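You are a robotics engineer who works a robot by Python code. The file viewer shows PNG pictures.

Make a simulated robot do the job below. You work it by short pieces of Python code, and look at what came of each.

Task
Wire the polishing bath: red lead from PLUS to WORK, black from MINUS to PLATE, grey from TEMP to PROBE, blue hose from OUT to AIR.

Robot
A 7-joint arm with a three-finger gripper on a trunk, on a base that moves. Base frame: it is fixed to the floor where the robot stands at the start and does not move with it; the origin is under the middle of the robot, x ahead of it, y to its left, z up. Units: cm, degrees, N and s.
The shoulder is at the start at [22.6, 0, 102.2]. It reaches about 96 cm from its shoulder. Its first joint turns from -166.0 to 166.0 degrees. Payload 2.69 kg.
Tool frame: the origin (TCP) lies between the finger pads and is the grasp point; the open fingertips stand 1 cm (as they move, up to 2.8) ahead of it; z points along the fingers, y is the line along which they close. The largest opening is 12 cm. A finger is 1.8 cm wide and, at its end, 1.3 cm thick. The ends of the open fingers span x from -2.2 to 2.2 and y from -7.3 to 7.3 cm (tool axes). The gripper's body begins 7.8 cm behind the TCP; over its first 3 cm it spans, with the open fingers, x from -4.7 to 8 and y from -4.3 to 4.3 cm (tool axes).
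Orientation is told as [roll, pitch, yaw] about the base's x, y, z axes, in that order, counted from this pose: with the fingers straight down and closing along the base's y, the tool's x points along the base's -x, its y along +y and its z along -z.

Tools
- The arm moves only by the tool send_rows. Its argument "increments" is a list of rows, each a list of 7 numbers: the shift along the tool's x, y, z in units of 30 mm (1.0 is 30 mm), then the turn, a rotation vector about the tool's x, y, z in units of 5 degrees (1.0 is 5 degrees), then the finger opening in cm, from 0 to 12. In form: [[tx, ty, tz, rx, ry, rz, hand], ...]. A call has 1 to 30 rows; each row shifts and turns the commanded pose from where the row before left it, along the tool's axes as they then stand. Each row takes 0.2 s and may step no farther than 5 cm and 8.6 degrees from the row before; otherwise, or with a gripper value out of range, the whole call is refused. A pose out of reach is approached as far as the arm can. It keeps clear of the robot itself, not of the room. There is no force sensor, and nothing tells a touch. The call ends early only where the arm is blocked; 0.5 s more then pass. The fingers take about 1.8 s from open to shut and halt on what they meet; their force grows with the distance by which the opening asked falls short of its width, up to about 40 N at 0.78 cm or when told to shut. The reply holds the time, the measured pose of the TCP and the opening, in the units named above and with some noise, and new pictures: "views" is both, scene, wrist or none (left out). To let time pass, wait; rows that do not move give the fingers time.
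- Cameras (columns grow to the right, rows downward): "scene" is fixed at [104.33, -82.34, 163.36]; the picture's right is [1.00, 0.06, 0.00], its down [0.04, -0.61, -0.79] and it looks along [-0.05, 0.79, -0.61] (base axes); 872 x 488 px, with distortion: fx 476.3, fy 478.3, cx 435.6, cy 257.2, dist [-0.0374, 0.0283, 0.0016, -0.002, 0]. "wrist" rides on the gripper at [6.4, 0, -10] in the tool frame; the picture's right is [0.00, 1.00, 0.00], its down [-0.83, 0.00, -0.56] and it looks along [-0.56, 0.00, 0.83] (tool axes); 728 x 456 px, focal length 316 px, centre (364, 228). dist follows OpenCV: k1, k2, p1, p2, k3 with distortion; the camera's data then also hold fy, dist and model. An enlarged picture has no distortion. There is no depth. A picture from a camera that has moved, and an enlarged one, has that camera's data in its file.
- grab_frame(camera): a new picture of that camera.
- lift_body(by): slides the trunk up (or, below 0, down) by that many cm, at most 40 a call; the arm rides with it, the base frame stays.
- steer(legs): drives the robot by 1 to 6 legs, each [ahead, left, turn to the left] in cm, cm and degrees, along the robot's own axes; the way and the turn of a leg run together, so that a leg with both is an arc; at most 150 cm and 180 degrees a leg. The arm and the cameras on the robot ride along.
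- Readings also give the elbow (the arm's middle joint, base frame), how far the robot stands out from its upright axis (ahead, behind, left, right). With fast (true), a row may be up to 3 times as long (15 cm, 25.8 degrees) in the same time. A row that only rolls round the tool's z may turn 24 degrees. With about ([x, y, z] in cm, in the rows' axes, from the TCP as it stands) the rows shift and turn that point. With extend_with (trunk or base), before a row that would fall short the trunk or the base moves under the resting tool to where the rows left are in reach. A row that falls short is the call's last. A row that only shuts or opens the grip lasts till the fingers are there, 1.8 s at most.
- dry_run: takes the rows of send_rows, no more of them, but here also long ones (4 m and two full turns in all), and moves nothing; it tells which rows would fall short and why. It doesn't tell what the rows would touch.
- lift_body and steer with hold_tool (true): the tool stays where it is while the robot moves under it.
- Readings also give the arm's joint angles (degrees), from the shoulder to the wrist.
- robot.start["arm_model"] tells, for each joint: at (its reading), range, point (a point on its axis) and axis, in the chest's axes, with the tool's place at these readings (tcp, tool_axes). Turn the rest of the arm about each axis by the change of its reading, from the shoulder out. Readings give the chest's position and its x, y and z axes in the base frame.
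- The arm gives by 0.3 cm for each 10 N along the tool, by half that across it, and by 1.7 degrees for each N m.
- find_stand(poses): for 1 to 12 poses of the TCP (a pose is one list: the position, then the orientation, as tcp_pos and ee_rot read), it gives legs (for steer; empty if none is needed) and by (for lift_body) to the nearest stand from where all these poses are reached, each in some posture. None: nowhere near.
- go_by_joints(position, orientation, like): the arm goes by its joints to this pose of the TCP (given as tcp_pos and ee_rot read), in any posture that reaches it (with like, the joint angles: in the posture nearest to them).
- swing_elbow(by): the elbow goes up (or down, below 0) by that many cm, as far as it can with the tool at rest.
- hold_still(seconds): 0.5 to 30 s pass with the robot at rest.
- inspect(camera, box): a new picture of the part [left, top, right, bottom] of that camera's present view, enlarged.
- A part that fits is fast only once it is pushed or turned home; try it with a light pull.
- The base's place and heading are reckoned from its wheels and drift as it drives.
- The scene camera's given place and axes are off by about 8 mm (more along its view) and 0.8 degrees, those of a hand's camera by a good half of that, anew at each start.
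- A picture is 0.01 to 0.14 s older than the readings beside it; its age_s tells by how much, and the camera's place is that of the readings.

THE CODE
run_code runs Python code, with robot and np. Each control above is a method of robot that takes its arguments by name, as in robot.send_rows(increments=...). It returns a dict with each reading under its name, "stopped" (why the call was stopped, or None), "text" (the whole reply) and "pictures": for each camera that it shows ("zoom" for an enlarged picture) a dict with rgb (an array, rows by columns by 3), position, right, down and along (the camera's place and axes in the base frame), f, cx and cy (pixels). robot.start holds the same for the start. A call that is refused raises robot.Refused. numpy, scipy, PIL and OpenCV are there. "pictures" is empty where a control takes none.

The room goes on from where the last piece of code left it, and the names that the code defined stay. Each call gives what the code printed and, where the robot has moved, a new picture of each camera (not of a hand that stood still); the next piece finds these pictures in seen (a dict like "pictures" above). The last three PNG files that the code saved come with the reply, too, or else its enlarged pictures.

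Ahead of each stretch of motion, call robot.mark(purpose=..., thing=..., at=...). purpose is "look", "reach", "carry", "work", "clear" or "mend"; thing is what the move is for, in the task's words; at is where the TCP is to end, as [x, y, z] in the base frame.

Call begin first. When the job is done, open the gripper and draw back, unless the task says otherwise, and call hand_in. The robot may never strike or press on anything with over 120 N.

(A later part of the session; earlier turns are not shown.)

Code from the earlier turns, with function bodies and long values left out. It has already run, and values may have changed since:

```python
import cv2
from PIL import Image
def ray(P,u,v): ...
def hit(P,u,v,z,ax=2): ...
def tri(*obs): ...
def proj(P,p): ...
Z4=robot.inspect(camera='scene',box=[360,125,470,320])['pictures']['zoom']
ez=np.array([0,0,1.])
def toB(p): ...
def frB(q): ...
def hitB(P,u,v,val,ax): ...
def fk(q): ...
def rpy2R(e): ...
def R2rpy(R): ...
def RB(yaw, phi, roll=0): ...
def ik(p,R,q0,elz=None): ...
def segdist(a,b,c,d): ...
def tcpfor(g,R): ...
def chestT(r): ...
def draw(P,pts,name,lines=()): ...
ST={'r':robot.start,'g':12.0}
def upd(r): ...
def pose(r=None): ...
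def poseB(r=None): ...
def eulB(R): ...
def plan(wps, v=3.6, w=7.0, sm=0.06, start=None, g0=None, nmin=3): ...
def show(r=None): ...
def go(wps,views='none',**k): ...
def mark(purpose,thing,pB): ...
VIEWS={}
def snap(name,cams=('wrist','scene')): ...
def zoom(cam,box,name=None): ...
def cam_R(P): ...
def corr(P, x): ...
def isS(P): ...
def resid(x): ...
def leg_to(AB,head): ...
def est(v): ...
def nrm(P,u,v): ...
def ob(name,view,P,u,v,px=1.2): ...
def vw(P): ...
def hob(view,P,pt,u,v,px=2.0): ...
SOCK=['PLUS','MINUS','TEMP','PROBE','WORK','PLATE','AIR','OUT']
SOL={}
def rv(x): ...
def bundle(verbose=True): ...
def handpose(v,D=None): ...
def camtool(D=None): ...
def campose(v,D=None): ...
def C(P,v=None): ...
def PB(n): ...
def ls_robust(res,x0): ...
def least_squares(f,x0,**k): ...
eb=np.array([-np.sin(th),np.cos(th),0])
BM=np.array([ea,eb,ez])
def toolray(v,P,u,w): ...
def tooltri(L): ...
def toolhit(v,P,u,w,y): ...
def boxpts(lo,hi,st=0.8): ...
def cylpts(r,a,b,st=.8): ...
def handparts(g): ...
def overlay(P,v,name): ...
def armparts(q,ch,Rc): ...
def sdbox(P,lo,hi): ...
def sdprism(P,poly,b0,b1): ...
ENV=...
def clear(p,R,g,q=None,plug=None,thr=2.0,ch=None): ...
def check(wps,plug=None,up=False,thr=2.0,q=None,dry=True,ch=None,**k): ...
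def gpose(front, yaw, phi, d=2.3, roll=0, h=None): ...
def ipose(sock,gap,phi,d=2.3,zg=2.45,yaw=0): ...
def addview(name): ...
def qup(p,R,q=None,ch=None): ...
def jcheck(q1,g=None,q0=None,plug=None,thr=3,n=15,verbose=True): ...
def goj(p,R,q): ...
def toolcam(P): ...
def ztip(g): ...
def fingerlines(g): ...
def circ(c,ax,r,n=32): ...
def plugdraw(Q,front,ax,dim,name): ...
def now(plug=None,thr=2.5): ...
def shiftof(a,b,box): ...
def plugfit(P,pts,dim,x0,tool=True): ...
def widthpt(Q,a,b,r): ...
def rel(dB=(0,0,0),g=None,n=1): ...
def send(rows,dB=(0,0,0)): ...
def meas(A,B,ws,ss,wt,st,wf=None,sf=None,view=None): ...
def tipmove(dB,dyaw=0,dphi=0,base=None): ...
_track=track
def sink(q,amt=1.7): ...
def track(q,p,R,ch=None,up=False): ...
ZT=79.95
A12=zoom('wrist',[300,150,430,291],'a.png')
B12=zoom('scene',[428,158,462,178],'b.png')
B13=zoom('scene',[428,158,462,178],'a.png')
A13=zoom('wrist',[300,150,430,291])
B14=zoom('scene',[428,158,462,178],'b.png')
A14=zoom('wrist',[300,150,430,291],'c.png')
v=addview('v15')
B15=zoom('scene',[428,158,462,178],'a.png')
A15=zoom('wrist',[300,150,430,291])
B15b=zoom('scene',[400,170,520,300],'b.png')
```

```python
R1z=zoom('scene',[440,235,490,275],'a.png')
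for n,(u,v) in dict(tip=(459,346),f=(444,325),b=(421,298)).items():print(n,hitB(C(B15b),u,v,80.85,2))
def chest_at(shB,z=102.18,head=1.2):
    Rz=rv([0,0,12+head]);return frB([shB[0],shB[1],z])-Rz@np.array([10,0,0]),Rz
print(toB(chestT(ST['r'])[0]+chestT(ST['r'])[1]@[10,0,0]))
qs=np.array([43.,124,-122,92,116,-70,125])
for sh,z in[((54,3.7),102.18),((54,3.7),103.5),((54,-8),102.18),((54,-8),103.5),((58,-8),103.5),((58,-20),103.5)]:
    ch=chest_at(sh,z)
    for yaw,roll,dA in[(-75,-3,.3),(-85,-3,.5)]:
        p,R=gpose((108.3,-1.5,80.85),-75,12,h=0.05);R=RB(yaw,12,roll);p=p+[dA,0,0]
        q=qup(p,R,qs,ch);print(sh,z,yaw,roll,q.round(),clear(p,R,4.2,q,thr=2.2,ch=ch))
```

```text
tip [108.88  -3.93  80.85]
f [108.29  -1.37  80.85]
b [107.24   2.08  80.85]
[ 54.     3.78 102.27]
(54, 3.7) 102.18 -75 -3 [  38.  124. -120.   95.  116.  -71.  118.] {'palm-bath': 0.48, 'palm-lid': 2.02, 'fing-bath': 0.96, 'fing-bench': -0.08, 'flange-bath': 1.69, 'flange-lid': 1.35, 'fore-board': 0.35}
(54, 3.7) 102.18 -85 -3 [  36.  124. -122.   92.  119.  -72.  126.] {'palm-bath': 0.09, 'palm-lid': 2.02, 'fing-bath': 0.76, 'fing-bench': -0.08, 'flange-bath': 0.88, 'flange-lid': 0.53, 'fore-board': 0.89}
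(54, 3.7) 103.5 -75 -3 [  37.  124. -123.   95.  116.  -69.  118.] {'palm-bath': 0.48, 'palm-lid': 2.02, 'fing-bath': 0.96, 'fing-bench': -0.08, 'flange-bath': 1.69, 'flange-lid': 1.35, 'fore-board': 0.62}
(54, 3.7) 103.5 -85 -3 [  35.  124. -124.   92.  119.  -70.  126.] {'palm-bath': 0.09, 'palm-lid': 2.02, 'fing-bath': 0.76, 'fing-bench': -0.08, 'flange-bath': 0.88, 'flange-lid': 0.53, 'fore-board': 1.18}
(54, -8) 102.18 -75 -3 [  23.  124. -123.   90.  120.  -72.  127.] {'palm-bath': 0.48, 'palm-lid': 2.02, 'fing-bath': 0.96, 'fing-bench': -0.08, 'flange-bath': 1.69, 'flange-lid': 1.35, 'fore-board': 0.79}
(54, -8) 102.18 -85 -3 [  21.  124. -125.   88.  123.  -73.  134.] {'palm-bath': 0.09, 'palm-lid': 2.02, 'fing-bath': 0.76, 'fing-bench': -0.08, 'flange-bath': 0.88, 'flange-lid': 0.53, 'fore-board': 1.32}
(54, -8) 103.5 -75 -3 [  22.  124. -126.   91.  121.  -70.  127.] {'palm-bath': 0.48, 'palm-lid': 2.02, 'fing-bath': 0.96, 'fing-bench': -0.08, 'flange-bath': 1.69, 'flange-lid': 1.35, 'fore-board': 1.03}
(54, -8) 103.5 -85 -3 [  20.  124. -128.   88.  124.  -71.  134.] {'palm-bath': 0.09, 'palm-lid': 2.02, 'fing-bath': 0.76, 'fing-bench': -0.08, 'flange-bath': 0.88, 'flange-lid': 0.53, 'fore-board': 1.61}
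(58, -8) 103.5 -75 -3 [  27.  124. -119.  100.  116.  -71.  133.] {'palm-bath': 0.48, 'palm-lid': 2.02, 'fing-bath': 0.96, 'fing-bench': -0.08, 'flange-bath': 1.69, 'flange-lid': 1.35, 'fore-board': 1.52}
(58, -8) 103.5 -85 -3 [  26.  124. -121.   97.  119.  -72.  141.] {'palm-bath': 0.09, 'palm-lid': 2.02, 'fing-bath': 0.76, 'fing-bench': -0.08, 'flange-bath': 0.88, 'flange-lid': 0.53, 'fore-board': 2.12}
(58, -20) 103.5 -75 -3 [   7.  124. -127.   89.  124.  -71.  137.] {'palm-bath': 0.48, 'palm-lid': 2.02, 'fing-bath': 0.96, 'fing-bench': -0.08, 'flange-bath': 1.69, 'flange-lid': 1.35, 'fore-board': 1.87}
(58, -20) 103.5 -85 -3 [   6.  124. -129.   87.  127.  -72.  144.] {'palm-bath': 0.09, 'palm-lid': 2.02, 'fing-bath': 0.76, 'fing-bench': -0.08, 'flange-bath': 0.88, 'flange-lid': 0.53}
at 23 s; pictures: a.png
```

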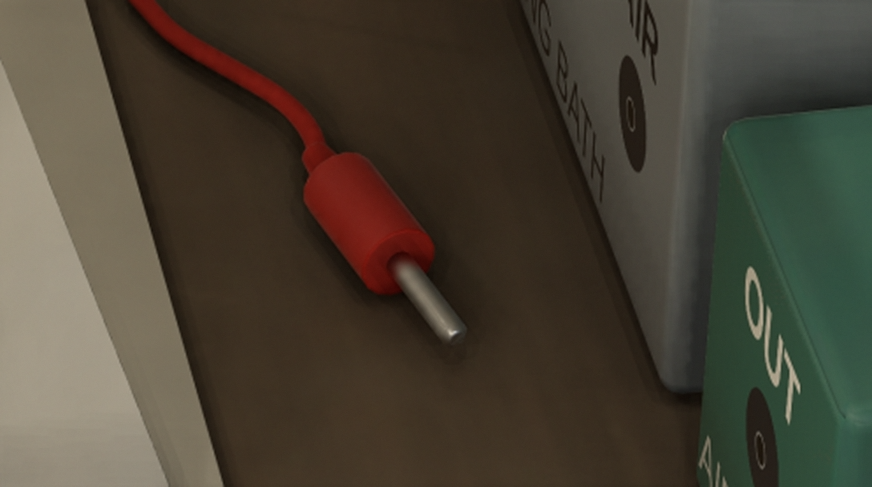

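```python
def qat(p,R,ch,j2=120,seed=None):
    best=None
    for sd in ([seed] if seed is not None else [np.array([20.,118,-115,90,115,-70,60])]):
        q=qup(p,R,sd.copy(),ch);q=qup(p,R,q,ch)
        for i in range(40):
            if q[1]<=j2:break
            q,e=_track(sink(q,1.5),p,R,ch)
        q,e=_track(q,p,R,ch)
    return q,e
PS={}
p,R=gpose((108.3,-1.5,80.85),-75,12,h=0.05);PS['red1']=(p+[.3,0,0],RB(-80,12,-2.5))
for n in('WORK','PLATE','PROBE'):
    PS[n+'pre']=ipose(PB(n),3.3,5.5,d=2.35);PS[n]=ipose(PB(n),0,13,d=2.35)
for n in('MINUS','TEMP'):
    PS[n+'pre']=ipose(PB(n),3.5,11,d=2.35)
PS['blk1']=gpose((77,13.5,80.85),90,12);PS['blk2']=gpose((77,5,80.85),-90,12);PS['grey1']=gpose((80.5,39.5,80.85),90,12)
for sh in[(56,-6),(57,-12),(54,-8)]:
    ch=chest_at(sh,103.5);print(sh)
    for n,(p,R) in PS.items():
        sd=np.array([20.,118,-115,90,115,-70,60-eulB(R)[0]*.9])
        q,e=qat(p,R,ch,120,sd);print('  ',n,round(e,2),q.round(),{k:v for k,v in clear(p,R,1.8,q,thr=3,ch=ch).items() if k[:4] in('fore','wris','elbo','cam-','flan','uppe') and k[-4:]!='bath'})
```

```text
(56, -6)
   red1 0.0 [  30.  120. -116.   96.  113.  -75.  135.] {'flange-lid': 1.19, 'fore-board': 0.97}
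   WORKpre 0.0 [  29.  119. -105.   98.  112.  -70.   64.] {'cam-board': 2.32, 'cam-leg': 0.35, 'flange-board': 2.25, 'fore-board': 2.71, 'wrist-board': 2.79}
   WORK 0.0 [  29.  119. -106.   98.  105.  -66.   67.] {'cam-leg': 1.57, 'flange-board': 2.55, 'flange-lid': 2.56, 'fore-board': 2.15, 'wrist-board': 2.54}
   PLATEpre 0.0 [  38.  120. -104.  102.  113.  -69.   58.] {'cam-board': 2.35, 'cam-leg': 0.37, 'flange-board': 2.28, 'fore-board': 2.75, 'wrist-board': 2.8}
   PLATE 0.0 [  38.  120. -105.  102.  105.  -64.   61.] {'cam-leg': 1.59, 'flange-board': 2.57, 'flange-lid': 2.53, 'fore-board': 2.09, 'wrist-board': 2.49}
   PROBEpre 0.0 [  18.  119. -109.   92.  115.  -70.   67.] {'cam-board': 2.32, 'cam-leg': 0.91, 'flange-board': 2.25, 'fore-board': 2.84, 'wrist-board': 2.8}
   PROBE 0.0 [  18.  119. -110.   92.  107.  -66.   70.] {'cam-leg': 1.78, 'flange-board': 2.55, 'flange-lid': 2.56, 'fore-board': 2.33, 'wrist-board': 2.6}
   MINUSpre 0.0 [ -12.  119. -125.   72.  120.  -68.   72.] {}
   TEMPpre 0.0 [   2.  119. -115.   84.  112.  -69.   75.] {'flange-board': 1.76, 'fore-board': 2.26, 'wrist-board': 2.87}
   blk1 21.33 [   3.  120. -129.   90.  154.  -84.  -38.] {'fore-board': -0.23, 'wrist-board': 1.94}
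   blk2 19.21 [  -9.  120. -136.   90.  146.  -94.  161.] {'fore-board': -0.28, 'fore-leg': 2.51}
   grey1 0.0 [  -2.  119. -106.  114.  108.  -54.   20.] {}
(57, -12)
   red1 0.0 [  22.  120. -117.   94.  115.  -75.  140.] {'flange-lid': 1.19, 'fore-board': 1.42}
   WORKpre 0.0 [  21.  119. -108.   95.  114.  -70.   68.] {'cam-board': 2.32, 'cam-leg': 0.35, 'flange-board': 2.25, 'fore-board': 2.86, 'wrist-board': 2.81}
   WORK 0.0 [  20.  120. -109.   95.  107.  -66.   71.] {'cam-leg': 1.57, 'flange-board': 2.55, 'flange-lid': 2.56, 'fore-board': 2.4, 'wrist-board': 2.63}
   PLATEpre 0.0 [  31.  120. -105.  101.  113.  -69.   64.] {'cam-board': 2.35, 'cam-leg': 0.37, 'flange-board': 2.28, 'fore-board': 2.84, 'wrist-board': 2.81}
   PLATE 0.0 [  30.  120. -106.  101.  105.  -65.   67.] {'cam-leg': 1.59, 'flange-board': 2.57, 'flange-lid': 2.53, 'fore-board': 2.28, 'wrist-board': 2.58}
   PROBEpre 0.0 [   9.  120. -113.   87.  117.  -70.   69.] {'cam-board': 2.32, 'cam-leg': 0.91, 'flange-board': 2.25, 'fore-board': 2.96, 'wrist-board': 2.82}
   PROBE 0.0 [   9.  120. -114.   87.  110.  -66.   72.] {'cam-leg': 1.78, 'flange-board': 2.55, 'flange-lid': 2.56, 'fore-board': 2.48, 'wrist-board': 2.66}
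   MINUSpre 0.0 [ -26.  120. -139.   60.  132.  -67.   68.] {}
   TEMPpre 0.0 [  -9.  120. -121.   76.  117.  -68.   75.] {'flange-board': 1.76, 'fore-board': 2.28, 'wrist-board': 2.88}
   blk1 19.33 [  -7.  120. -126.   90.  150.  -82.  -24.] {'fore-board': -0.29, 'fore-leg': 2.57, 'wrist-board': -0.21}
   blk2 10.01 [  32.  119. -101.  131.  126.  -67.  159.] {}
   grey1 0.0 [ -13.  119. -110.  104.  111.  -54.   20.] {}
(54, -8)
   red1 0.0 [  25.  119. -119.   90.  115.  -75.  134.] {'flange-lid': 1.19, 'fore-board': 0.79}
   WORKpre 0.0 [  24.  119. -109.   92.  115.  -69.   61.] {'cam-board': 2.32, 'cam-leg': 0.35, 'flange-board': 2.25, 'fore-board': 2.73, 'wrist-board': 2.78}
   WORK 0.0 [  24.  119. -110.   92.  108.  -65.   64.] {'cam-leg': 1.57, 'flange-board': 2.55, 'flange-lid': 2.56, 'fore-board': 2.12, 'wrist-board': 2.5}
   PLATEpre 0.0 [  34.  119. -106.   97.  113.  -69.   57.] {'cam-board': 2.35, 'cam-leg': 0.37, 'flange-board': 2.28, 'fore-board': 2.64, 'wrist-board': 2.8}
   PLATE 0.0 [  33.  119. -107.   97.  106.  -65.   60.] {'cam-leg': 1.59, 'flange-board': 2.57, 'flange-lid': 2.53, 'fore-board': 1.99, 'wrist-board': 2.47}
   PROBEpre 0.0 [  13.  119. -113.   85.  117.  -70.   64.] {'cam-board': 2.32, 'cam-leg': 0.91, 'flange-board': 2.25, 'fore-board': 2.74, 'wrist-board': 2.79}
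   PROBE 0.0 [  13.  119. -114.   86.  110.  -66.   67.] {'cam-leg': 1.78, 'flange-board': 2.55, 'flange-lid': 2.56, 'fore-board': 2.18, 'wrist-board': 2.54}
   MINUSpre 0.0 [ -20.  120. -136.   62.  130.  -67.   65.] {}
   TEMPpre 0.0 [  -3.  119. -120.   76.  117.  -68.   70.] {'flange-board': 1.76, 'fore-board': 2.35}
   blk1 19.37 [   4.  119. -126.   90.  151.  -83.  -35.] {'fore-board': -0.29, 'fore-leg': 1.92, 'wrist-board': -0.25}
   blk2 17.14 [  -8.  120. -133.   90.  143.  -94.  163.] {'fore-board': -0.28, 'fore-leg': 2.6, 'wrist-board': 0.64}
   grey1 0.0 [  -5.  120. -109.  108.  111.  -53.   16.] {}
at 23 s; pictures: none, as the robot has not moved
```

```python
def nullv(q):
    t,Rq,pts,axs,_=fk(q);J=np.vstack([np.cross(axs,t-pts).T,20*axs.T]);return np.linalg.svd(J)[2][-1]
def sink(q,amt=1.15,floor=111):
    n=nullv(q)
    if q[1]<=floor or abs(n[1])<.05:return q
    return q-n/n[1]*min(amt,q[1]-floor,3*abs(n[1]))
p,R=ST['cmd']
wA=[(p+[-.3,0,1.5],R,4.2),(p+[-2.2,-.3,7],RB(-12,10),4.2),((105,32,104),RB(-75,10),4.2)]
q=check(wA,start=(p,R),g0=4.2,thr=3)
ch=chest_at((56.5,-13),103.5);pS=np.array([107.5,15.2,105.3]);print('after step',clear(pS,RB(-75,10),4.2,q,thr=4,ch=ch))
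pg1,Rg1=PS['red1'];print(pg1)
pm=pg1+[-.4,.8,4.5]
q2=check([((107,4,96),RB(-80,12,-1),4.2),(pm,Rg1,4.2)],start=(pS,RB(-75,10)),g0=4.2,q=q,ch=ch,thr=3)
q3=check([(pg1,Rg1,4.2)],start=(pm,Rg1),g0=4.2,q=qup(pm,Rg1,q2,ch),ch=ch,thr=3)
```

```text
13 rows; err 0.0 q [   4.  112.  -82.   65.  101. -114.  139.] elbow [ 87.27   5.74 116.32] {'palm-rect': (2.8, 0), 'box-rect': (1.56, 0), 'fing-rect': (0.59, 0)}
after step {'fing-board': 3.9, 'fing-bath': 3.26, 'fing-lid': 2.98}
[107.88   1.2   83.2 ]
8 rows; err 0.0 q [  26.   98.  -87.   91.   93. -104.  146.] elbow [ 90.37 -24.72 108.4 ] {'fing-bath': (1.43, 7), 'fing-lid': (1.4, 5), 'palm-board': (2.63, 3), 'palm-lid': (0.56, 7), 'palm-bath': (0.91, 7), 'fore-board': (-0.06, 7), 'elbow-board': (0.11, 7), 'flange-bath': (2.24, 7), 'flange-lid': (1.89, 7), 'box-lid': (2.9, 7), 'fing-leg': (2.99, 7)}
3 rows; err 0.01 q [  22.  117. -114.   92.  113.  -78.  141.] elbow [ 88.28 -21.5  118.54] {'palm-bath': (0.5, 2), 'palm-lid': (0.44, 0), 'box-lid': (2.79, 0), 'fing-leg': (2.25, 2), 'fing-bath': (1.03, 2), 'flange-bath': (1.54, 2), 'flange-lid': (1.19, 2), 'box-bath': (2.84, 2), 'fing-bench': (-0.05, 2), 'fore-board': (1.14, 2)}
at 23 s; pictures: none, as the robot has not moved
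```

```python
p,R=ST['cmd'];Rr=RB(-70,10)
for zz in(92,94):
    pr=np.array([104.3,34,zz])
    wA=[(p+[-.3,0,1.5],R,4.2),(p+[-2.5,-.6,4.5],RB(-15,11),4.2),(pr,Rr,4.2)]
    q=check(wA,start=(p,R),g0=4.2,thr=3)
    for s in(0.3,.6,1):
        d=s*np.array([2.5,-16.8,0]);ch=chest_at((54+d[0],3.8+d[1]),103.5);print(' step',s,clear(pr+d+[0,0,1.3],Rr,4.2,q,thr=3.5,ch=ch))
    pS=pr+d+[0,0,1.3]
    q2=check([(pm+[-.3,3,2.5],RB(-79,12,-1.5),4.2),(pm,Rg1,4.2)],start=(pS,Rr),g0=4.2,q=q,ch=ch,thr=3)
```

```text
12 rows; err 0.0 q [  5. 111. -97.  76. 106. -96. 140.] elbow [ 87.9    4.93 114.82] {'palm-rect': (2.79, 0), 'box-rect': (1.31, 0), 'fing-rect': (0.59, 0), 'palm-wallL': (2.91, 2)}
 step 0.3 {'palm-board': 3.15}
 step 0.6 {'palm-board': 1.41, 'fing-bath': 3.34, 'fing-lid': 3.34, 'fing-rect': 3.14, 'flange-board': 2.25}
 step 1 {'palm-board': 1.57, 'palm-bath': 2.52, 'palm-lid': 2.19, 'cam-board': 3.26, 'fing-bath': 2.05, 'fing-lid': 1.96, 'flange-board': 2.88}
7 rows; err 0.01 q [ 25. 109. -99.  91. 104. -93. 144.] elbow [ 89.08 -23.79 114.9 ] {'palm-board': (1.62, 0), 'palm-bath': (0.91, 6), 'palm-lid': (0.56, 6), 'fing-bath': (1.43, 6), 'fing-lid': (1.64, 3), 'flange-board': (2.91, 0), 'flange-bath': (2.24, 6), 'flange-lid': (1.89, 6), 'box-lid': (2.9, 6), 'fing-leg': (2.99, 6), 'fore-board': (2.74, 6)}
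12 rows; err 0.0 q [  5. 111. -94.  75. 105. -99. 140.] elbow [ 87.83   5.03 115.  ] {'palm-rect': (2.79, 0), 'box-rect': (1.31, 0), 'fing-rect': (0.59, 0), 'palm-wallL': (2.91, 2)}
 step 0.3 {'palm-board': 2.93}
 step 0.6 {'palm-board': 1.44, 'fing-board': 3.18, 'fing-bath': 3.34, 'fing-lid': 3.09, 'fing-rect': 3.14}
 step 1 {'palm-board': 1.66, 'cam-board': 3.19, 'fing-bath': 2.05, 'fing-lid': 1.83}
7 rows; err 0.01 q [ 26. 108. -97.  91. 103. -94. 145.] elbow [ 89.28 -24.01 114.11] {'palm-board': (1.74, 0), 'fing-bath': (1.43, 6), 'fing-lid': (1.64, 3), 'palm-bath': (0.91, 6), 'palm-lid': (0.56, 6), 'flange-bath': (2.24, 6), 'flange-lid': (1.89, 6), 'fore-board': (2.47, 6), 'box-lid': (2.9, 6), 'fing-leg': (2.99, 6)}
at 23 s; pictures: none, as the robot has not moved
```

```python
p,R=ST['cmd'];Rr=RB(-40,9);pr=np.array([104.6,40,92.5])
wA=[(p+[-.3,0,1.5],R,4.2),(p+[-2.5,-.3,4.2],RB(-12,11),4.2),(pr,Rr,4.2)]
q=check(wA,start=(p,R),g0=4.2,thr=3)
for s in(0.3,.6,.8,1):
    d=s*np.array([2.5,-16.8,0]);ch=chest_at((54+d[0],3.8+d[1]),103.5);print(' step',s,clear(pr+d+[0,0,1.3],Rr,4.2,q,thr=3.5,ch=ch))
pS=pr+d+[0,0,1.3]
q2=check([((107.3,17,92),RB(-72,11,-1),4.2),(pm+[-.3,3,2],RB(-79,12,-1.5),4.2),(pm,Rg1,4.2)],start=(pS,Rr),g0=4.2,q=q,ch=ch,thr=3)
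```

```text
8 rows; err 0.0 q [ -2. 111. -99.  70. 104. -93. 112.] elbow [ 87.52   9.14 114.77] {'palm-rect': (2.78, 0), 'box-rect': (1.4, 0), 'fing-rect': (0.58, 0), 'palm-wallL': (2.72, 2), 'cam-wallL': (2.68, 7)}
 step 0.3 {}
 step 0.6 {'fing-rect': 2.87}
 step 0.8 {'palm-board': 1.91, 'fing-rect': 2.37, 'flange-board': 3.08}
 step 1 {'palm-board': 1.28, 'cam-board': 3.04, 'fing-bath': 2.85, 'fing-lid': 3.41, 'fing-rect': 1.88, 'flange-board': 2.48}
11 rows; err 0.0 q [ 25. 110. -99.  91. 105. -92. 144.] elbow [ 89.   -23.69 115.23] {'palm-board': (1.26, 0), 'fing-bath': (1.43, 10), 'fing-lid': (1.46, 5), 'fing-rect': (1.9, 0), 'flange-board': (2.48, 0), 'palm-bath': (0.91, 10), 'palm-lid': (0.56, 10), 'flange-bath': (2.24, 10), 'flange-lid': (1.89, 10), 'box-lid': (2.9, 10), 'fing-leg': (2.99, 10), 'fore-board': (2.84, 10)}
at 23 s; pictures: none, as the robot has not moved
```

```python
p,R=ST['cmd'];Rr=RB(-35,6,-2);pr=np.array([104.6,41,92.0])
wA=[(p+[-.3,0,1.5],R,4.2),(p+[-2.5,-.3,3.8],RB(-10,10),4.2),(pr,Rr,4.2)]
q=check(wA,start=(p,R),g0=4.2,thr=3);d=np.array([2.5,-16.8,1.3]);print(clear(pr+d,Rr,4.2,q,thr=3.5,ch=chest_at((56.5,-13),103.5)))
mark('clear','red lead in PLUS',pr)
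rows,out=plan(wA,start=(p,R),g0=4.2)
upd(robot.send_rows(increments=rel(g=4.2)+rows,views='none'));ST['g']=4.2;ST['cmd']=(pr,Rr);show()
v=addview('v16');print(toB(v['est'][0]))
B16=zoom('scene',[428,158,462,178],'a.png')
```

```text
8 rows; err 0.0 q [  -4.  111. -101.   66.  108.  -92.  104.] elbow [ 87.34  10.51 114.58] {'palm-rect': (2.76, 0), 'box-rect': (1.32, 0), 'fing-rect': (0.55, 0), 'palm-wallL': (2.7, 4), 'cam-wallL': (2.33, 7)}
{'palm-board': 2.12, 'box-lid': 3.06, 'fing-rect': 2.03, 'flange-board': 3.18}
t 25.6 tcpB [104.81  41.09  91.97] yaw,phi,roll [-35.01   5.8   -2.09] grip 4.16 q [-4.7, 111.1, -101.4, 65.5, 108.6, -92.3, 103.9] elbowB [ 87.17  10.72 114.66] chestB [ 44.01   3.6  102.35] stopped None
[104.7   41.12  91.99]
at 26 s; pictures: scene, wrist, a.png
```

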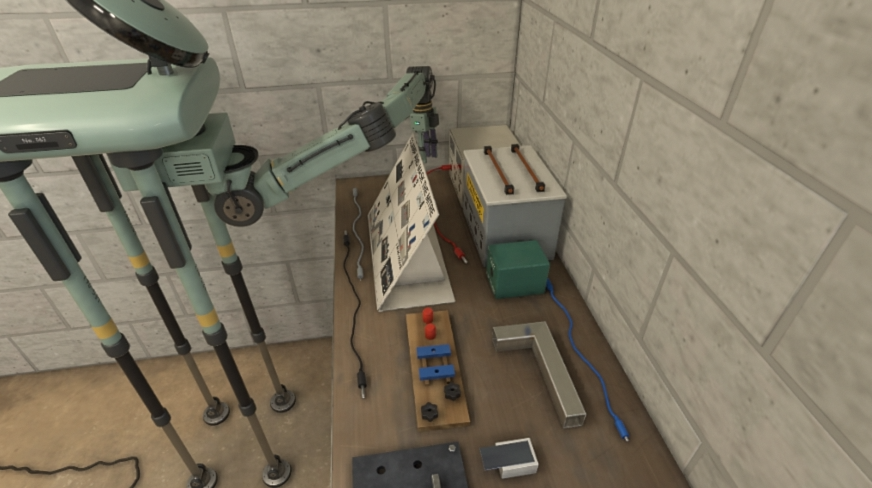

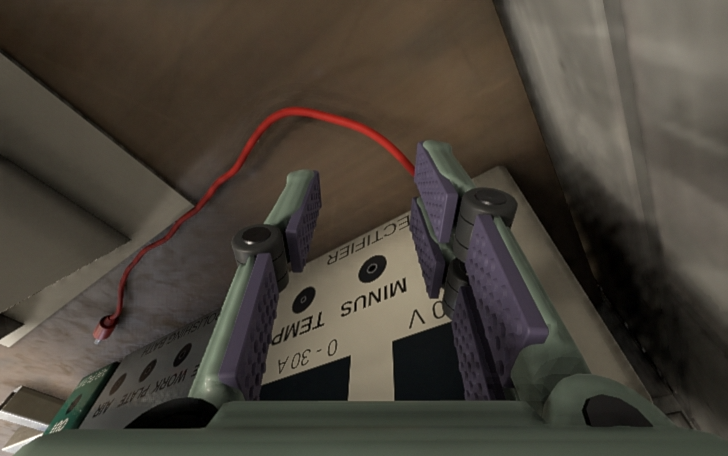

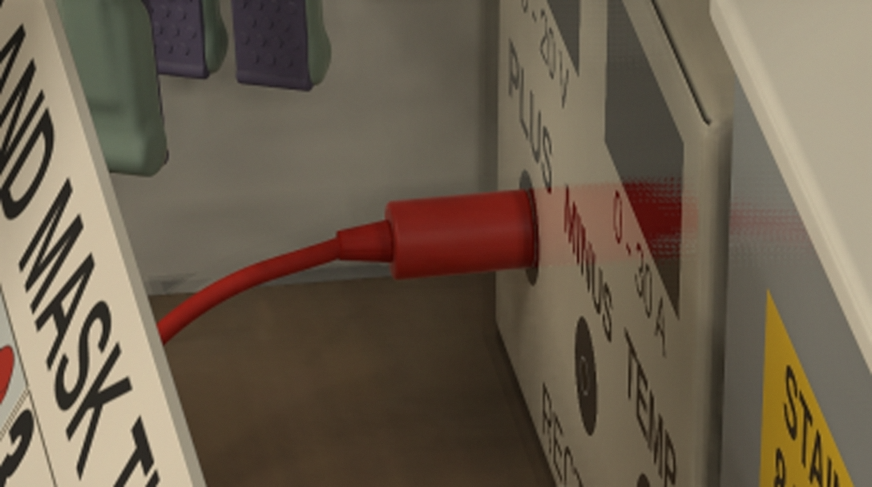

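```python
W16=VIEWS['v16']['wrist']
L16=zoom('wrist',[0,120,260,360],'a.png')
print('base corner',hitB(C(W16),195,207,ZT+.3,2),'leg corner',hitB(C(W16),130,240,ZT+.3,2))
for u,v_ in((0,152),(60,193)):print('leg edge',hitB(C(W16),u,v_,15.8,1))
for u,v_ in((410,168),(350,125),(290,111),(255,135),(232,172),(190,215),(135,255),(120,300)):print(hitB(C(W16),u,v_,ZT+.3,2))
mark('reach','red lead, second plug',pg1)
r=upd(robot.lift_body(by=1.3));show()
x,y,h=ST['r']['robot x, y, heading'];b=toB([x,y,0]);print(b)
lg=leg_to((b[0]+2.5,b[1]-16.8),h);print(lg)
r=upd(robot.steer(legs=[lg]));show();print(r['text'])
ST['stand']=2
v=addview('v17');print(toB(v['est'][0]),eulB(BM@v['est'][1]));now(thr=3.5)
```

```text
base corner [102.89  24.45  80.25] leg corner [101.85  16.07  80.25]
leg edge [91.25 15.8  79.87]
leg edge [95.67 15.8  79.98]
[109.7   41.19  80.25]
[104.55  39.44  80.25]
[101.52  36.68  80.25]
[101.36  33.45  80.25]
[102.42  29.73  80.25]
[103.18  23.35  80.25]
[103.2   14.58  80.25]
[106.18   6.3   80.25]
t 26.5 tcpB [104.75  41.07  93.32] yaw,phi,roll [-35.01   5.8   -2.09] grip 4.16 q [-4.8, 111.8, -102.1, 65.3, 109.4, -92.2, 103.6] elbowB [ 87.19  10.74 116.27] chestB [ 43.92   3.56 103.34] stopped None
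[31.42  3.24  0.  ]
[2.1, -16.8, 0.0]
t 28.7 tcpB [107.17  24.39  93.33] yaw,phi,roll [-35.11   5.8   -2.09] grip 4.16 q [-5.0, 111.8, -102.0, 65.0, 109.4, -92.3, 103.5] elbowB [ 89.3   -5.38 115.86] chestB [ 46.29 -13.06 103.33] stopped None
time: 28.7
tcp_pos: [99.76, 46.14, 93.33]
ee_rot: [-2.1, -5.8, -22.9]
grip_width: 4.16
joint angles: [-5.0, 111.8, -102.0, 65.0, 109.4, -92.3, 103.5]
elbow: [88.47, 13.3, 115.86]
trunk travel left (down, up): [-61.0, 0.3]
robot x, y, heading: [35.72, -5.92, 13.2]
stands out: [78.3, 30.6, 43.4, 30.6]
chest position: [47.99, -3.15, 103.33]
chest axes: [[0.9739, 0.2269, 0.0], [-0.2269, 0.9739, 0.0002], [0.0, -0.0002, 1.0]]
[107.16  24.42  93.35] [-35.     5.92  -2.1 ]
{'palm-board': 2.24, 'box-lid': 3.1, 'fing-rect': 1.95, 'flange-board': 3.34}
at 29 s; pictures: scene, wrist, a.png
```

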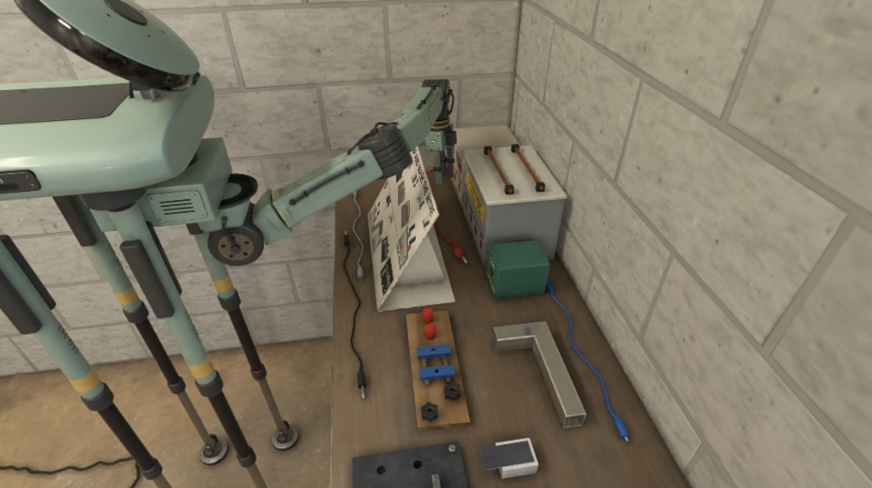

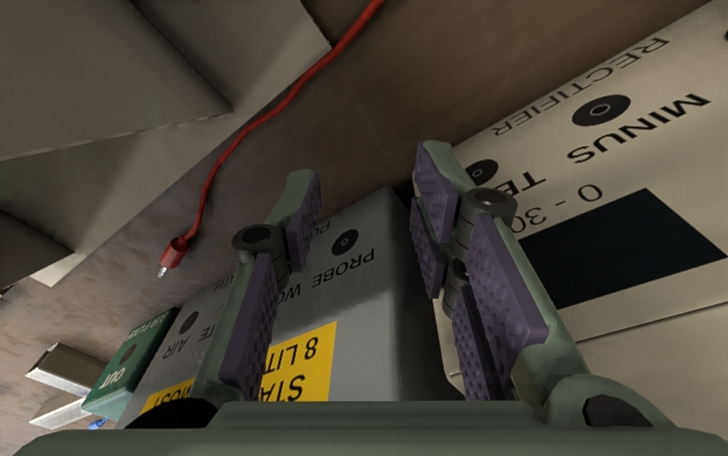

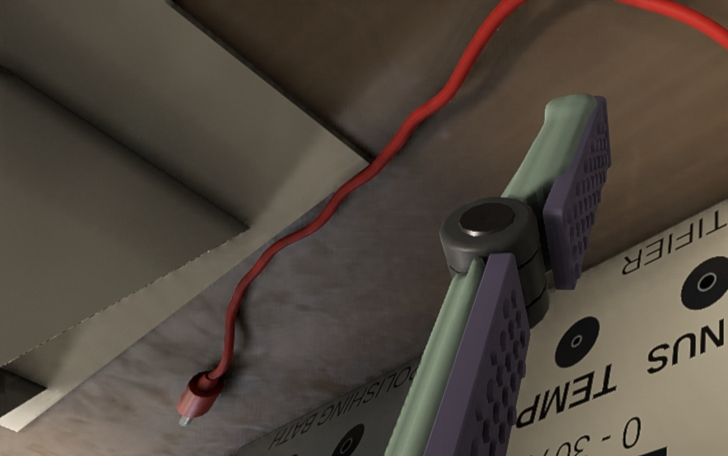

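```python
from scipy.ndimage import map_coordinates,gaussian_filter
def projm(P,X):
    q=(np.atleast_2d(X)-P['position'])@cam_R(P);return np.stack([P['cx']+P['f']*q[:,0]/q[:,2],P['cy']+P.get('fy',P['f'])*q[:,1]/q[:,2]],1)
def findsock(view,name,rad=0.8,add=True,save=None):
    W=VIEWS[view]['wrist'];c=SOL[('p',name)];uv=proj(C(W,view),c)
    if not(8<uv[0]<720 and 8<uv[1]<448):return None
    Z=zoom('wrist',[max(0,uv[0]-50),max(0,uv[1]-38),min(728,uv[0]+50),min(456,uv[1]+38)]);Q=C(Z,view)
    I=gaussian_filter(Z['rgb'].astype(float).mean(2),1.0);t=np.linspace(0,2*np.pi,48,endpoint=False);U=np.cos(t)[:,None]*eb+np.sin(t)[:,None]*ez
    def sc(db,dz,r0):
        cc=c+db*eb+dz*ez;s=[]
        for r_ in(r0,r0-.1,r0+.1):
            x=projm(Q,cc+r_*U);s.append(map_coordinates(I,[x[:,1],x[:,0]],order=1,mode='nearest'))
        return np.sort(s[0]-np.maximum(s[1],s[2]))[8:].mean()
    g=np.arange(-rad,rad+.01,.05);best=max((sc(a,b,r0),a,b,r0) for a in g for b in g for r0 in(.29,.37))
    g=np.arange(-.05,.051,.01);best=max((sc(best[1]+a,best[2]+b,r0),best[1]+a,best[2]+b,r0) for a in g for b in g for r0 in np.arange(.24,.42,.02))
    px=projm(Q,c+best[1]*eb+best[2]*ez)[0];print(name,'score',round(best[0],1),'off',np.round(best[1:],2),'px',px.round(1))
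    if save:
        im=np.ascontiguousarray(Z['rgb'].copy());cv2.polylines(im,[(projm(Q,c+best[1]*eb+best[2]*ez+best[3]*U)*16).astype(np.int32)],True,(255,0,0),1,cv2.LINE_AA,4);Image.fromarray(im).save(save)
    if add and best[0]>8:ob(name,view,Z,*px,1.0)
    return Z,px
OLD={n:PB(n) for n in SOCK}
SOL[('st',0,2)]=SOL[('st',0,1)].copy()
findsock('v17','MINUS',save='a.png');findsock('v17','PROBE',save='b.png');findsock('v17','TEMP');findsock('v17','AIR');findsock('v17','OUT')
ob('MINUS','v16',L16,706,282,1.2);ob('TEMP','v16',L16,577,341,1.2)
L17=zoom('wrist',[0,0,400,310],'c.png')
bundle()
for n in SOCK:print(n,PB(n),PB(n)-OLD[n])
```

```text
MINUS score 65.7 off [ 0.03 -0.07  0.4 ] px [363. 226.]
PROBE score 70.2 off [-0.01 -0.02  0.26] px [366.3 226.4]
TEMP score 49.2 off [ 0.02 -0.02  0.26] px [365.3 228.5]
AIR score 40.5 off [0.11 0.08 0.36] px [367.1 229.5]
OUT score 30.4 off [0.24 0.18 0.36] px [363.2 231.5]
S [-0.8  -0.14  0.5   1.18  0.32  1.46] W [-0.06  0.16  0.14 -0.21 -0.04 -0.1 ] [(('st', 0, 2), array([0.  , 0.12, 0.17])), (('st', 1, 2), array([ 0.04, -0.13,  0.07]))] rms 0.33 out []
PLUS [113.08  42.46  84.92] [-0.04 -0.01  0.02]
MINUS [113.09  35.48  84.92] [-0.03 -0.    0.01]
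TEMP [113.12  28.49  84.92] [-0.    0.01  0.01]
PROBE [113.17  17.89  84.9 ] [-0.01 -0.    0.02]
WORK [113.2   11.26  84.89] [ 0.02 -0.    0.02]
PLATE [113.24   4.69  84.89] [ 0.03 -0.    0.02]
AIR [113.24  -1.89  84.89] [ 0.04 -0.    0.02]
OUT [113.27 -13.49  84.86] [ 0.06 -0.    0.05]
at 29 s; pictures: a.png, b.png, c.png
```

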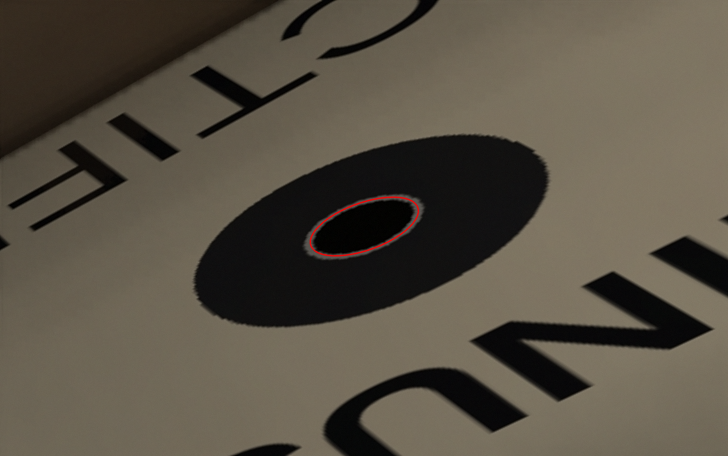

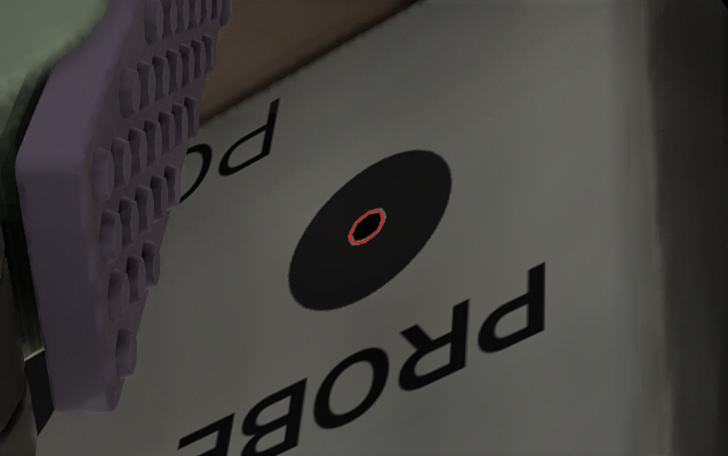

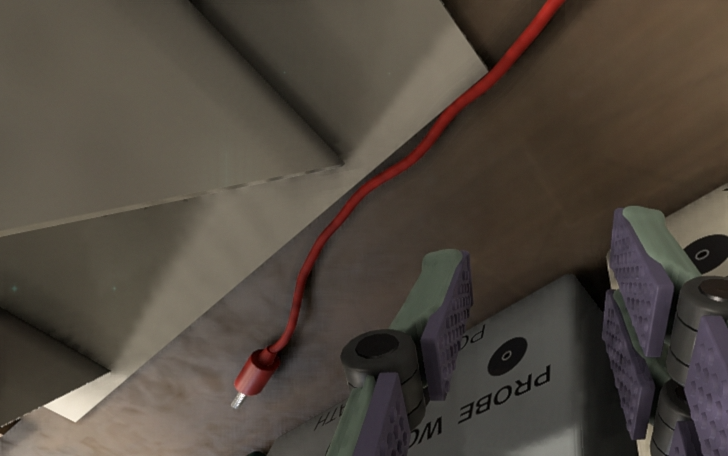

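```python
c0,e=tri((C(L17),343,165),(C(L16),248,228));print(toB(c0),e)
bl=toB(c0)[1]
print(hitB(C(L17),0,235,bl,1),hitB(C(L16),0,365,bl,1))
cr=hitB(C(L17),110,371,toB(c0)[2],2);print(cr,hitB(C(L17),0,426,cr[1],1),hitB(C(Z4),509,386,toB(c0)[2],2),hitB(C(Z4),468,268,cr[1],1),hitB(C(B15b),312,238,cr[1],1),hitB(C(B15b),378,411,cr[1],1))
for n,a,b in(('tip',(234,405),(455,333)),('rel',(272,350),(313,148))):
    p,e=tri((C(L17),*a),(C(R1z),*b));print(n,toB(p),e)
for n,(u,v) in dict(tip=(455,333),f=(399,262),b=(335,187)).items():print(n,hitB(C(R1z),u,v,80.87,2))
p,R=poseB();ST['cmd']=(toB(VIEWS['v17']['est'][0])-[.03,.03,0],BM@VIEWS['v17']['est'][1])
```

```text
[101.9   15.92  80.2 ] [0.01, 0.01]
[98.04 15.92 93.6 ] [99.06 15.92 89.86]
[102.18  -9.2   80.2 ] [100.38  -9.2   86.34] [102.    -9.12  80.2 ] [97.96 -9.2  95.85] [97.79 -9.2  95.48] [102.12  -9.2   80.17]
tip [108.95  -3.99  80.86] [0.04, 0.04]
rel [107.15   3.12  80.91] [0.03, 0.03]
tip [108.99  -3.98  80.87]
f [108.26  -1.3   80.87]
b [107.35   1.63  80.87]
at 29 s; pictures: none, as the robot has not moved
```

```python
ENV['leg']=lambda P:sdprism(P,[(85,80),(102.1,80),(96.25,101.1)],-9.3,16.0)
ZT=80.0
pg1,_=gpose((108.25,-1.2,80.87),-75.6,11.5,d=2.35,roll=-2.5,h=0.05);Rg1=RB(-78,11.5,-2.5);pg1=pg1+[.15,0,0];print(pg1)
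pm=pg1+[-.4,.8,4.2]
wB=[((107.3,17,92),RB(-70,10,-1.5),4.2),(pm+[-.3,3,2],RB(-77,11.5,-2),4.2),(pm,Rg1,4.0)]
q=check(wB,start=ST['cmd'],thr=3)
q3=check([(pg1,Rg1,4.0)],start=(pm,Rg1),g0=4.0,q=qup(pm,Rg1,q),thr=3)
q3=check([(pg1,Rg1,4.0)],start=(pm,Rg1),g0=4.0,q=q,thr=3)
```

```text
[107.8    1.57  83.23]
11 rows; err 0.01 q [ 25. 110. -99.  91. 105. -91. 142.] elbow [ 88.78 -23.5  115.12] {'palm-board': (1.91, 2), 'box-lid': (2.69, 2), 'fing-rect': (1.76, 1), 'palm-lid': (0.65, 10), 'fing-bath': (1.49, 4), 'fing-lid': (1.38, 4), 'palm-bath': (1.0, 10), 'flange-bath': (2.32, 10), 'flange-lid': (1.95, 10), 'fore-board': (2.59, 10)}
3 rows; err 0.01 q [  22.  117. -114.   92.  113.  -78.  139.] elbow [ 88.   -21.33 118.51] {'palm-bath': (0.6, 2), 'palm-lid': (0.54, 0), 'box-lid': (2.79, 0), 'fing-leg': (2.33, 2), 'fing-bath': (1.2, 2), 'flange-bath': (1.7, 2), 'flange-lid': (1.35, 2), 'box-bath': (2.85, 2), 'fing-bench': (-0.06, 2), 'fore-board': (1.01, 2)}
3 rows; err 0.01 q [  25.  107. -103.   92.  102.  -88.  142.] elbow [ 89.29 -23.96 113.1 ] {'palm-bath': (0.6, 2), 'palm-lid': (0.54, 0), 'box-lid': (2.79, 0), 'fing-leg': (2.33, 2), 'fing-bath': (1.2, 2), 'flange-bath': (1.7, 2), 'flange-lid': (1.35, 2), 'fore-board': (-0.18, 2), 'box-bath': (2.85, 2), 'fing-bench': (-0.06, 2), 'elbow-board': (2.19, 2)}
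at 29 s; pictures: none, as the robot has not moved
```

```python
pm=pg1+[-.3,.6,3.3]
wB=[((107.3,17,92),RB(-70,10,-1.5),4.2),(pm+[-.3,3,2.5],RB(-77,11.5,-2),4.2),(pm,Rg1,4.0)]
q=check(wB,start=ST['cmd'],thr=2.2)
go(wB,start=ST['cmd']);now()
r=upd(robot.swing_elbow(by=7.5));show();now()
v=addview('v18');print(toB(v['est'][0]),ST['cmd'][0],eulB(BM@v['est'][1]))
A18=zoom('wrist',[270,70,480,230],'a.png')
B18=zoom('scene',[380,120,520,290],'b.png')
```

```text
11 rows; err 0.01 q [  25.  110. -100.   92.  105.  -90.  142.] elbow [ 88.86 -23.59 114.82] {'palm-board': (1.91, 2), 'fing-rect': (1.77, 1), 'fing-bath': (1.49, 4), 'palm-bath': (0.9, 10), 'palm-lid': (0.55, 10), 'fing-lid': (1.37, 5), 'flange-lid': (1.65, 10), 'flange-bath': (2.0, 10), 'fore-board': (1.96, 10)}
t 31.5 tcpB [107.36   2.03  86.39] yaw,phi,roll [-78.15  11.41  -2.74] grip 3.95 q [25.5, 109.1, -99.7, 91.8, 104.2, -90.7, 142.4] elbowB [ 88.98 -23.63 114.73] chestB [ 46.34 -13.02 103.25] stopped None
{'palm-bath': 0.97, 'palm-lid': 0.62, 'fing-bath': 1.6, 'flange-bath': 2.07, 'flange-lid': 1.72, 'fore-board': 1.81}
t 32.5 tcpB [107.29   2.19  86.59] yaw,phi,roll [-78.15  11.41  -2.74] grip 3.95 q [20.2, 123.4, -116.8, 91.8, 119.5, -76.8, 136.9] elbowB [ 86.38 -19.99 121.36] chestB [ 46.34 -13.02 103.25] stopped None
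{'palm-bath': 1.04, 'palm-lid': 0.69, 'fing-bath': 1.67, 'flange-bath': 2.14, 'flange-lid': 1.79}
[107.32   2.19  86.56] [107.5    2.17  86.53] [-78.07  11.4   -2.67]
at 33 s; pictures: scene, wrist, a.png, b.png
```

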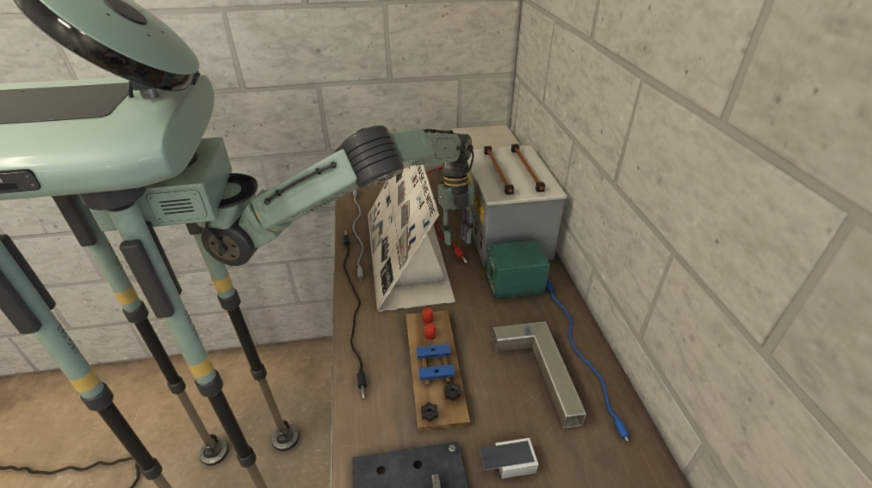

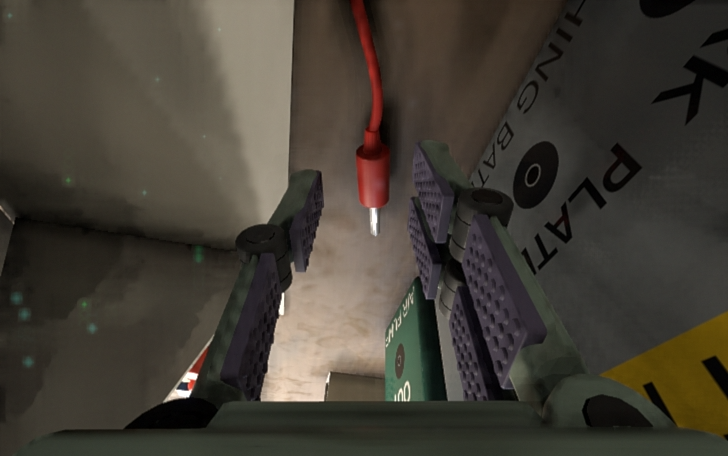

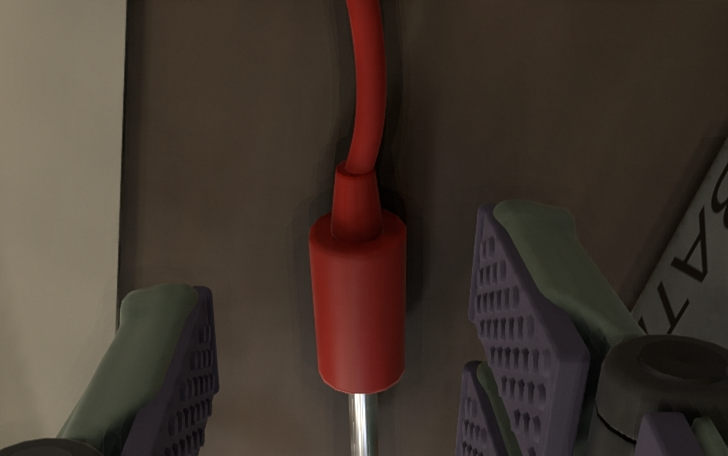

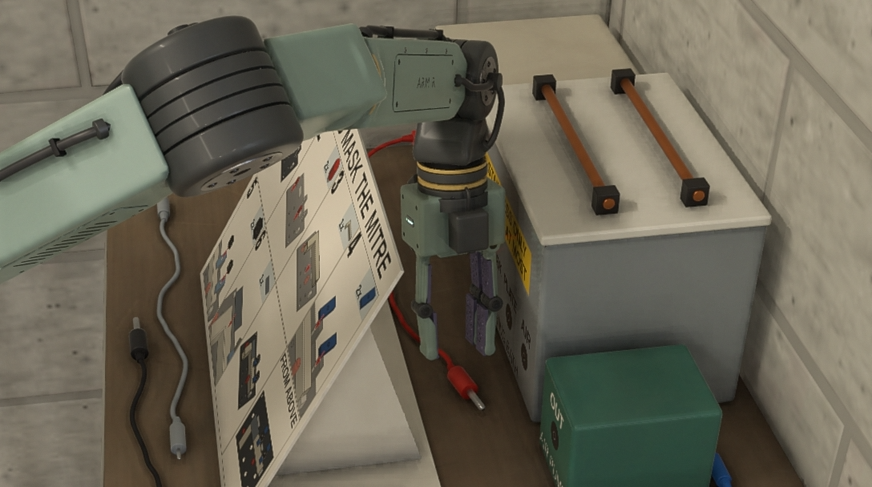

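```python
findsock('v18','PLATE');findsock('v18','OUT');bundle()
A18b=zoom('wrist',[300,120,450,245],'a.png')
for n,(u,v) in dict(fl=(319,375),fr=(403,375),bl=(309,238),br=(407,228),rel=(355,172)).items():print(n,hitB(C(A18),u,v,80.85,2))
ax=frB([np.cos(np.radians(-75.6)),np.sin(np.radians(-75.6)),0])
plugdraw(C(A18b),frB([108.25,-1.2,80.85]),ax,(0.9,3.15,.29,2.9),'b.png')
print(toB(handpose('v18')[0]))
```

```text
PLATE score 77.8 off [-0.03  0.    0.4 ] px [361.5 230.2]
OUT score 51.0 off [-0.01  0.09  0.36] px [365.1 232.4]
S [-0.81 -0.14  0.47  1.18  0.26  1.5 ] W [-0.05  0.13  0.11 -0.19 -0.03 -0.12] [(('st', 0, 2), array([0.02, 0.13, 0.19])), (('st', 1, 2), array([ 0.04, -0.14,  0.07]))] rms 0.33 out []
fl [107.48  -1.67  80.85]
fr [109.17  -1.25  80.85]
bl [106.66   1.49  80.85]
br [108.34   2.11  80.85]
rel [107.19   2.96  80.85]
[107.33   2.19  86.53]
at 33 s; pictures: a.png, b.png
```

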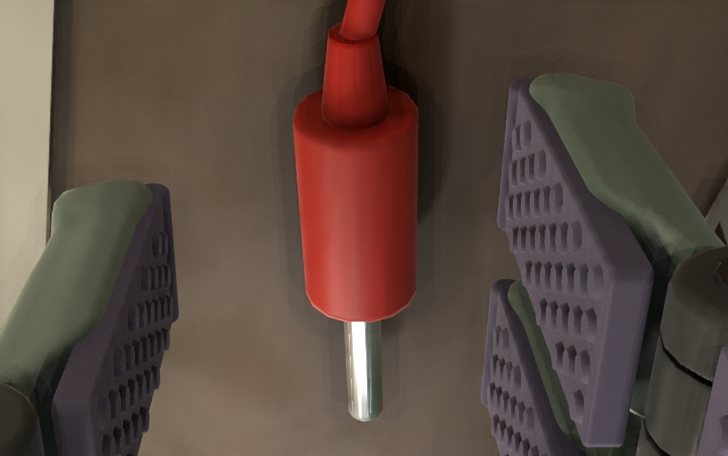

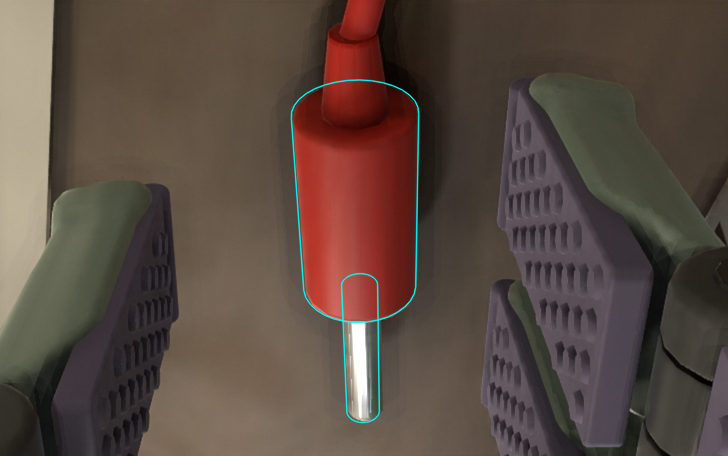

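```python
def rebase(v):
    p,R=handpose(v);ST['cmd']=(toB(p),BM@R)
rebase('v18')
pg1,_=gpose((108.28,-1.23,80.87),-75.6,11.5,d=2.38,roll=-2.5,h=0.05);Rg1=RB(-77,11.5,-2.3);pg1=pg1+[.08,0.02,0];print(pg1)
check([(pg1,Rg1,3.6)],start=ST['cmd'],nmin=2,v=8,thr=2)
go([(pg1,Rg1,3.6)],start=ST['cmd'],nmin=2,v=8);now()
v=addview('v19');print(toB(v['est'][0]),ST['cmd'][0],eulB(BM@v['est'][1]))
A19=zoom('wrist',[270,110,480,270],'a.png')
```

```text
[107.75   1.59  83.23]
2 rows; err 0.0 q [  21.  119. -116.   93.  114.  -76.  138.] elbow [ 87.76 -21.01 119.17] {'palm-bath': (0.68, 1), 'palm-lid': (0.71, 0), 'fing-bath': (1.43, 1), 'fing-bench': (-0.06, 1), 'flange-bath': (1.84, 1), 'flange-lid': (1.51, 1), 'fore-board': (1.04, 1)}
t 33.5 tcpB [107.65   1.46  83.25] yaw,phi,roll [-77.14  11.51  -2.16] grip 3.53 q [22.6, 116.4, -112.8, 92.9, 111.0, -78.4, 139.3] elbowB [ 88.04 -21.71 118.06] chestB [ 46.35 -13.02 103.24] stopped None
{'palm-bath': 0.8, 'palm-lid': 1.95, 'fing-leg': 2.44, 'fing-bath': 1.59, 'fing-bench': -0.03, 'flange-bath': 1.97, 'flange-lid': 1.64, 'fore-board': 0.77}
[107.68   1.47  83.27] [107.75   1.59  83.23] [-76.96  11.49  -2.15]
at 34 s; pictures: scene, wrist, a.png
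```

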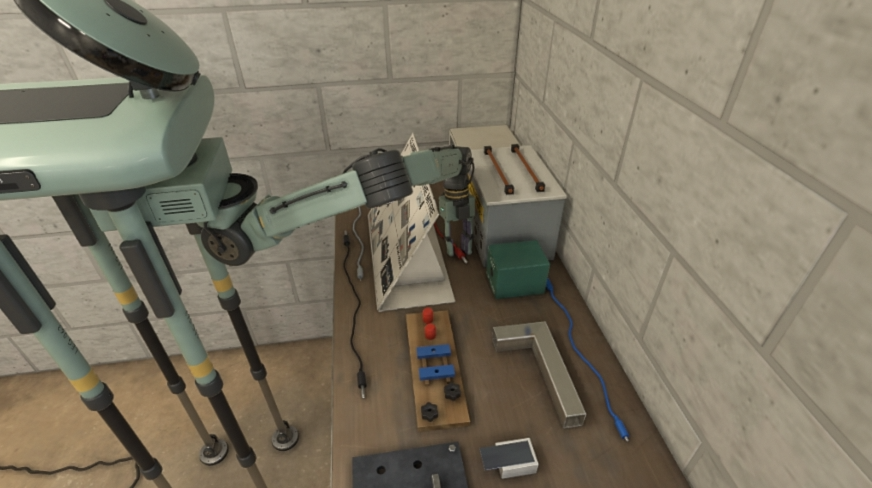

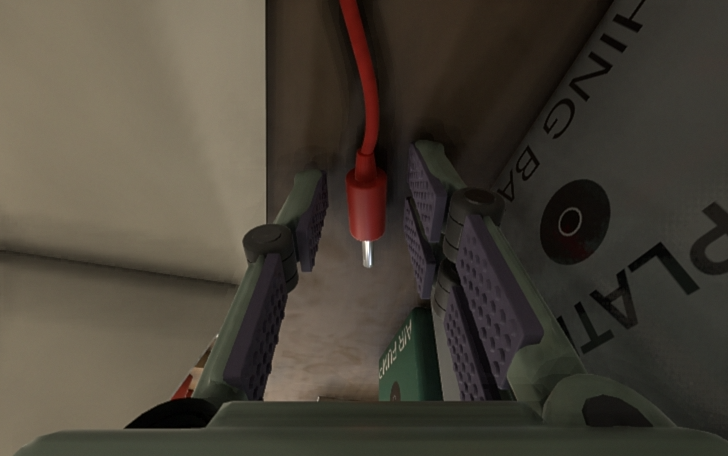

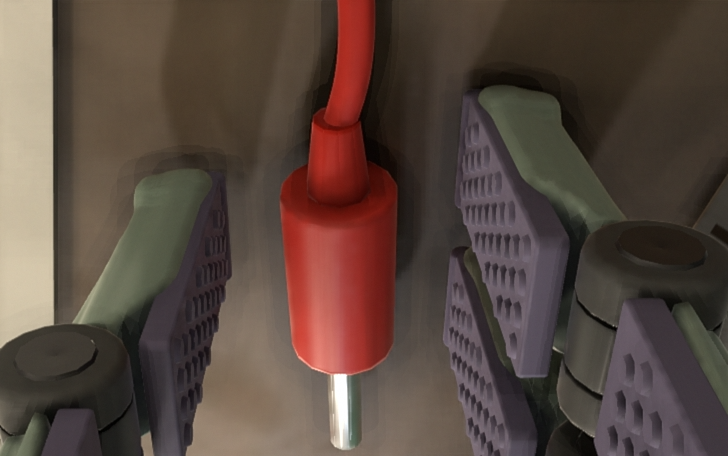

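```python
send(rel(g=2.6)+rel(g=1.8)+rel(g=0))
v=addview('v20');A20=zoom('wrist',[270,110,480,270],'a.png')
TIP=np.array([-5.115,0.03,3.46]);PIN=[TIP,(-3.5,0,3.15)]
def tippose(t,yaw,phi,roll=0):
    R=RB(yaw,phi,roll);return np.array(t,float)-R@TIP,R
pw,Rw=tippose(PB('WORK')-[.55,0,0],0,5.5);print(pw)
p0,R0=ST['cmd']
wC=[(p0+[-.2,.3,2.6],RB(-72,10,-1.5),1.8),((107.2,7,87.9),RB(-38,6.5,-.5),1.8),(pw,Rw,1.8)]
q=check(wC,start=ST['cmd'],g0=1.8,plug=PIN,thr=2.5)
```

```text
t 35.1 tcpB [107.64   1.47  83.23] yaw,phi,roll [-77.14  11.51  -2.16] grip 1.8 q [22.6, 116.4, -112.8, 92.9, 111.0, -78.4, 139.3] elbowB [ 88.04 -21.71 118.06] chestB [ 46.35 -13.02 103.24] stopped None
[107.22  11.23  87.88]
13 rows; err 0.01 q [ 22. 107. -94.  93. 101. -83.  71.] elbow [ 89.93 -21.61 113.37] {'palm-bath': (0.8, 0), 'palm-lid': (0.82, 1), 'fing-bath': (2.34, 0), 'fing-bench': (1.02, 0), 'flange-bath': (2.09, 0), 'flange-lid': (1.77, 0), 'pin-bench': (1.79, 0), 'fore-board': (1.22, 0), 'box-lid': (1.79, 8), 'box-bath': (1.95, 8), 'pin-bath': (0.55, 12), 'cam-leg': (0.68, 10), 'flange-board': (2.22, 9), 'cam-board': (1.89, 10)}
at 35 s; pictures: scene, wrist, a.png
```

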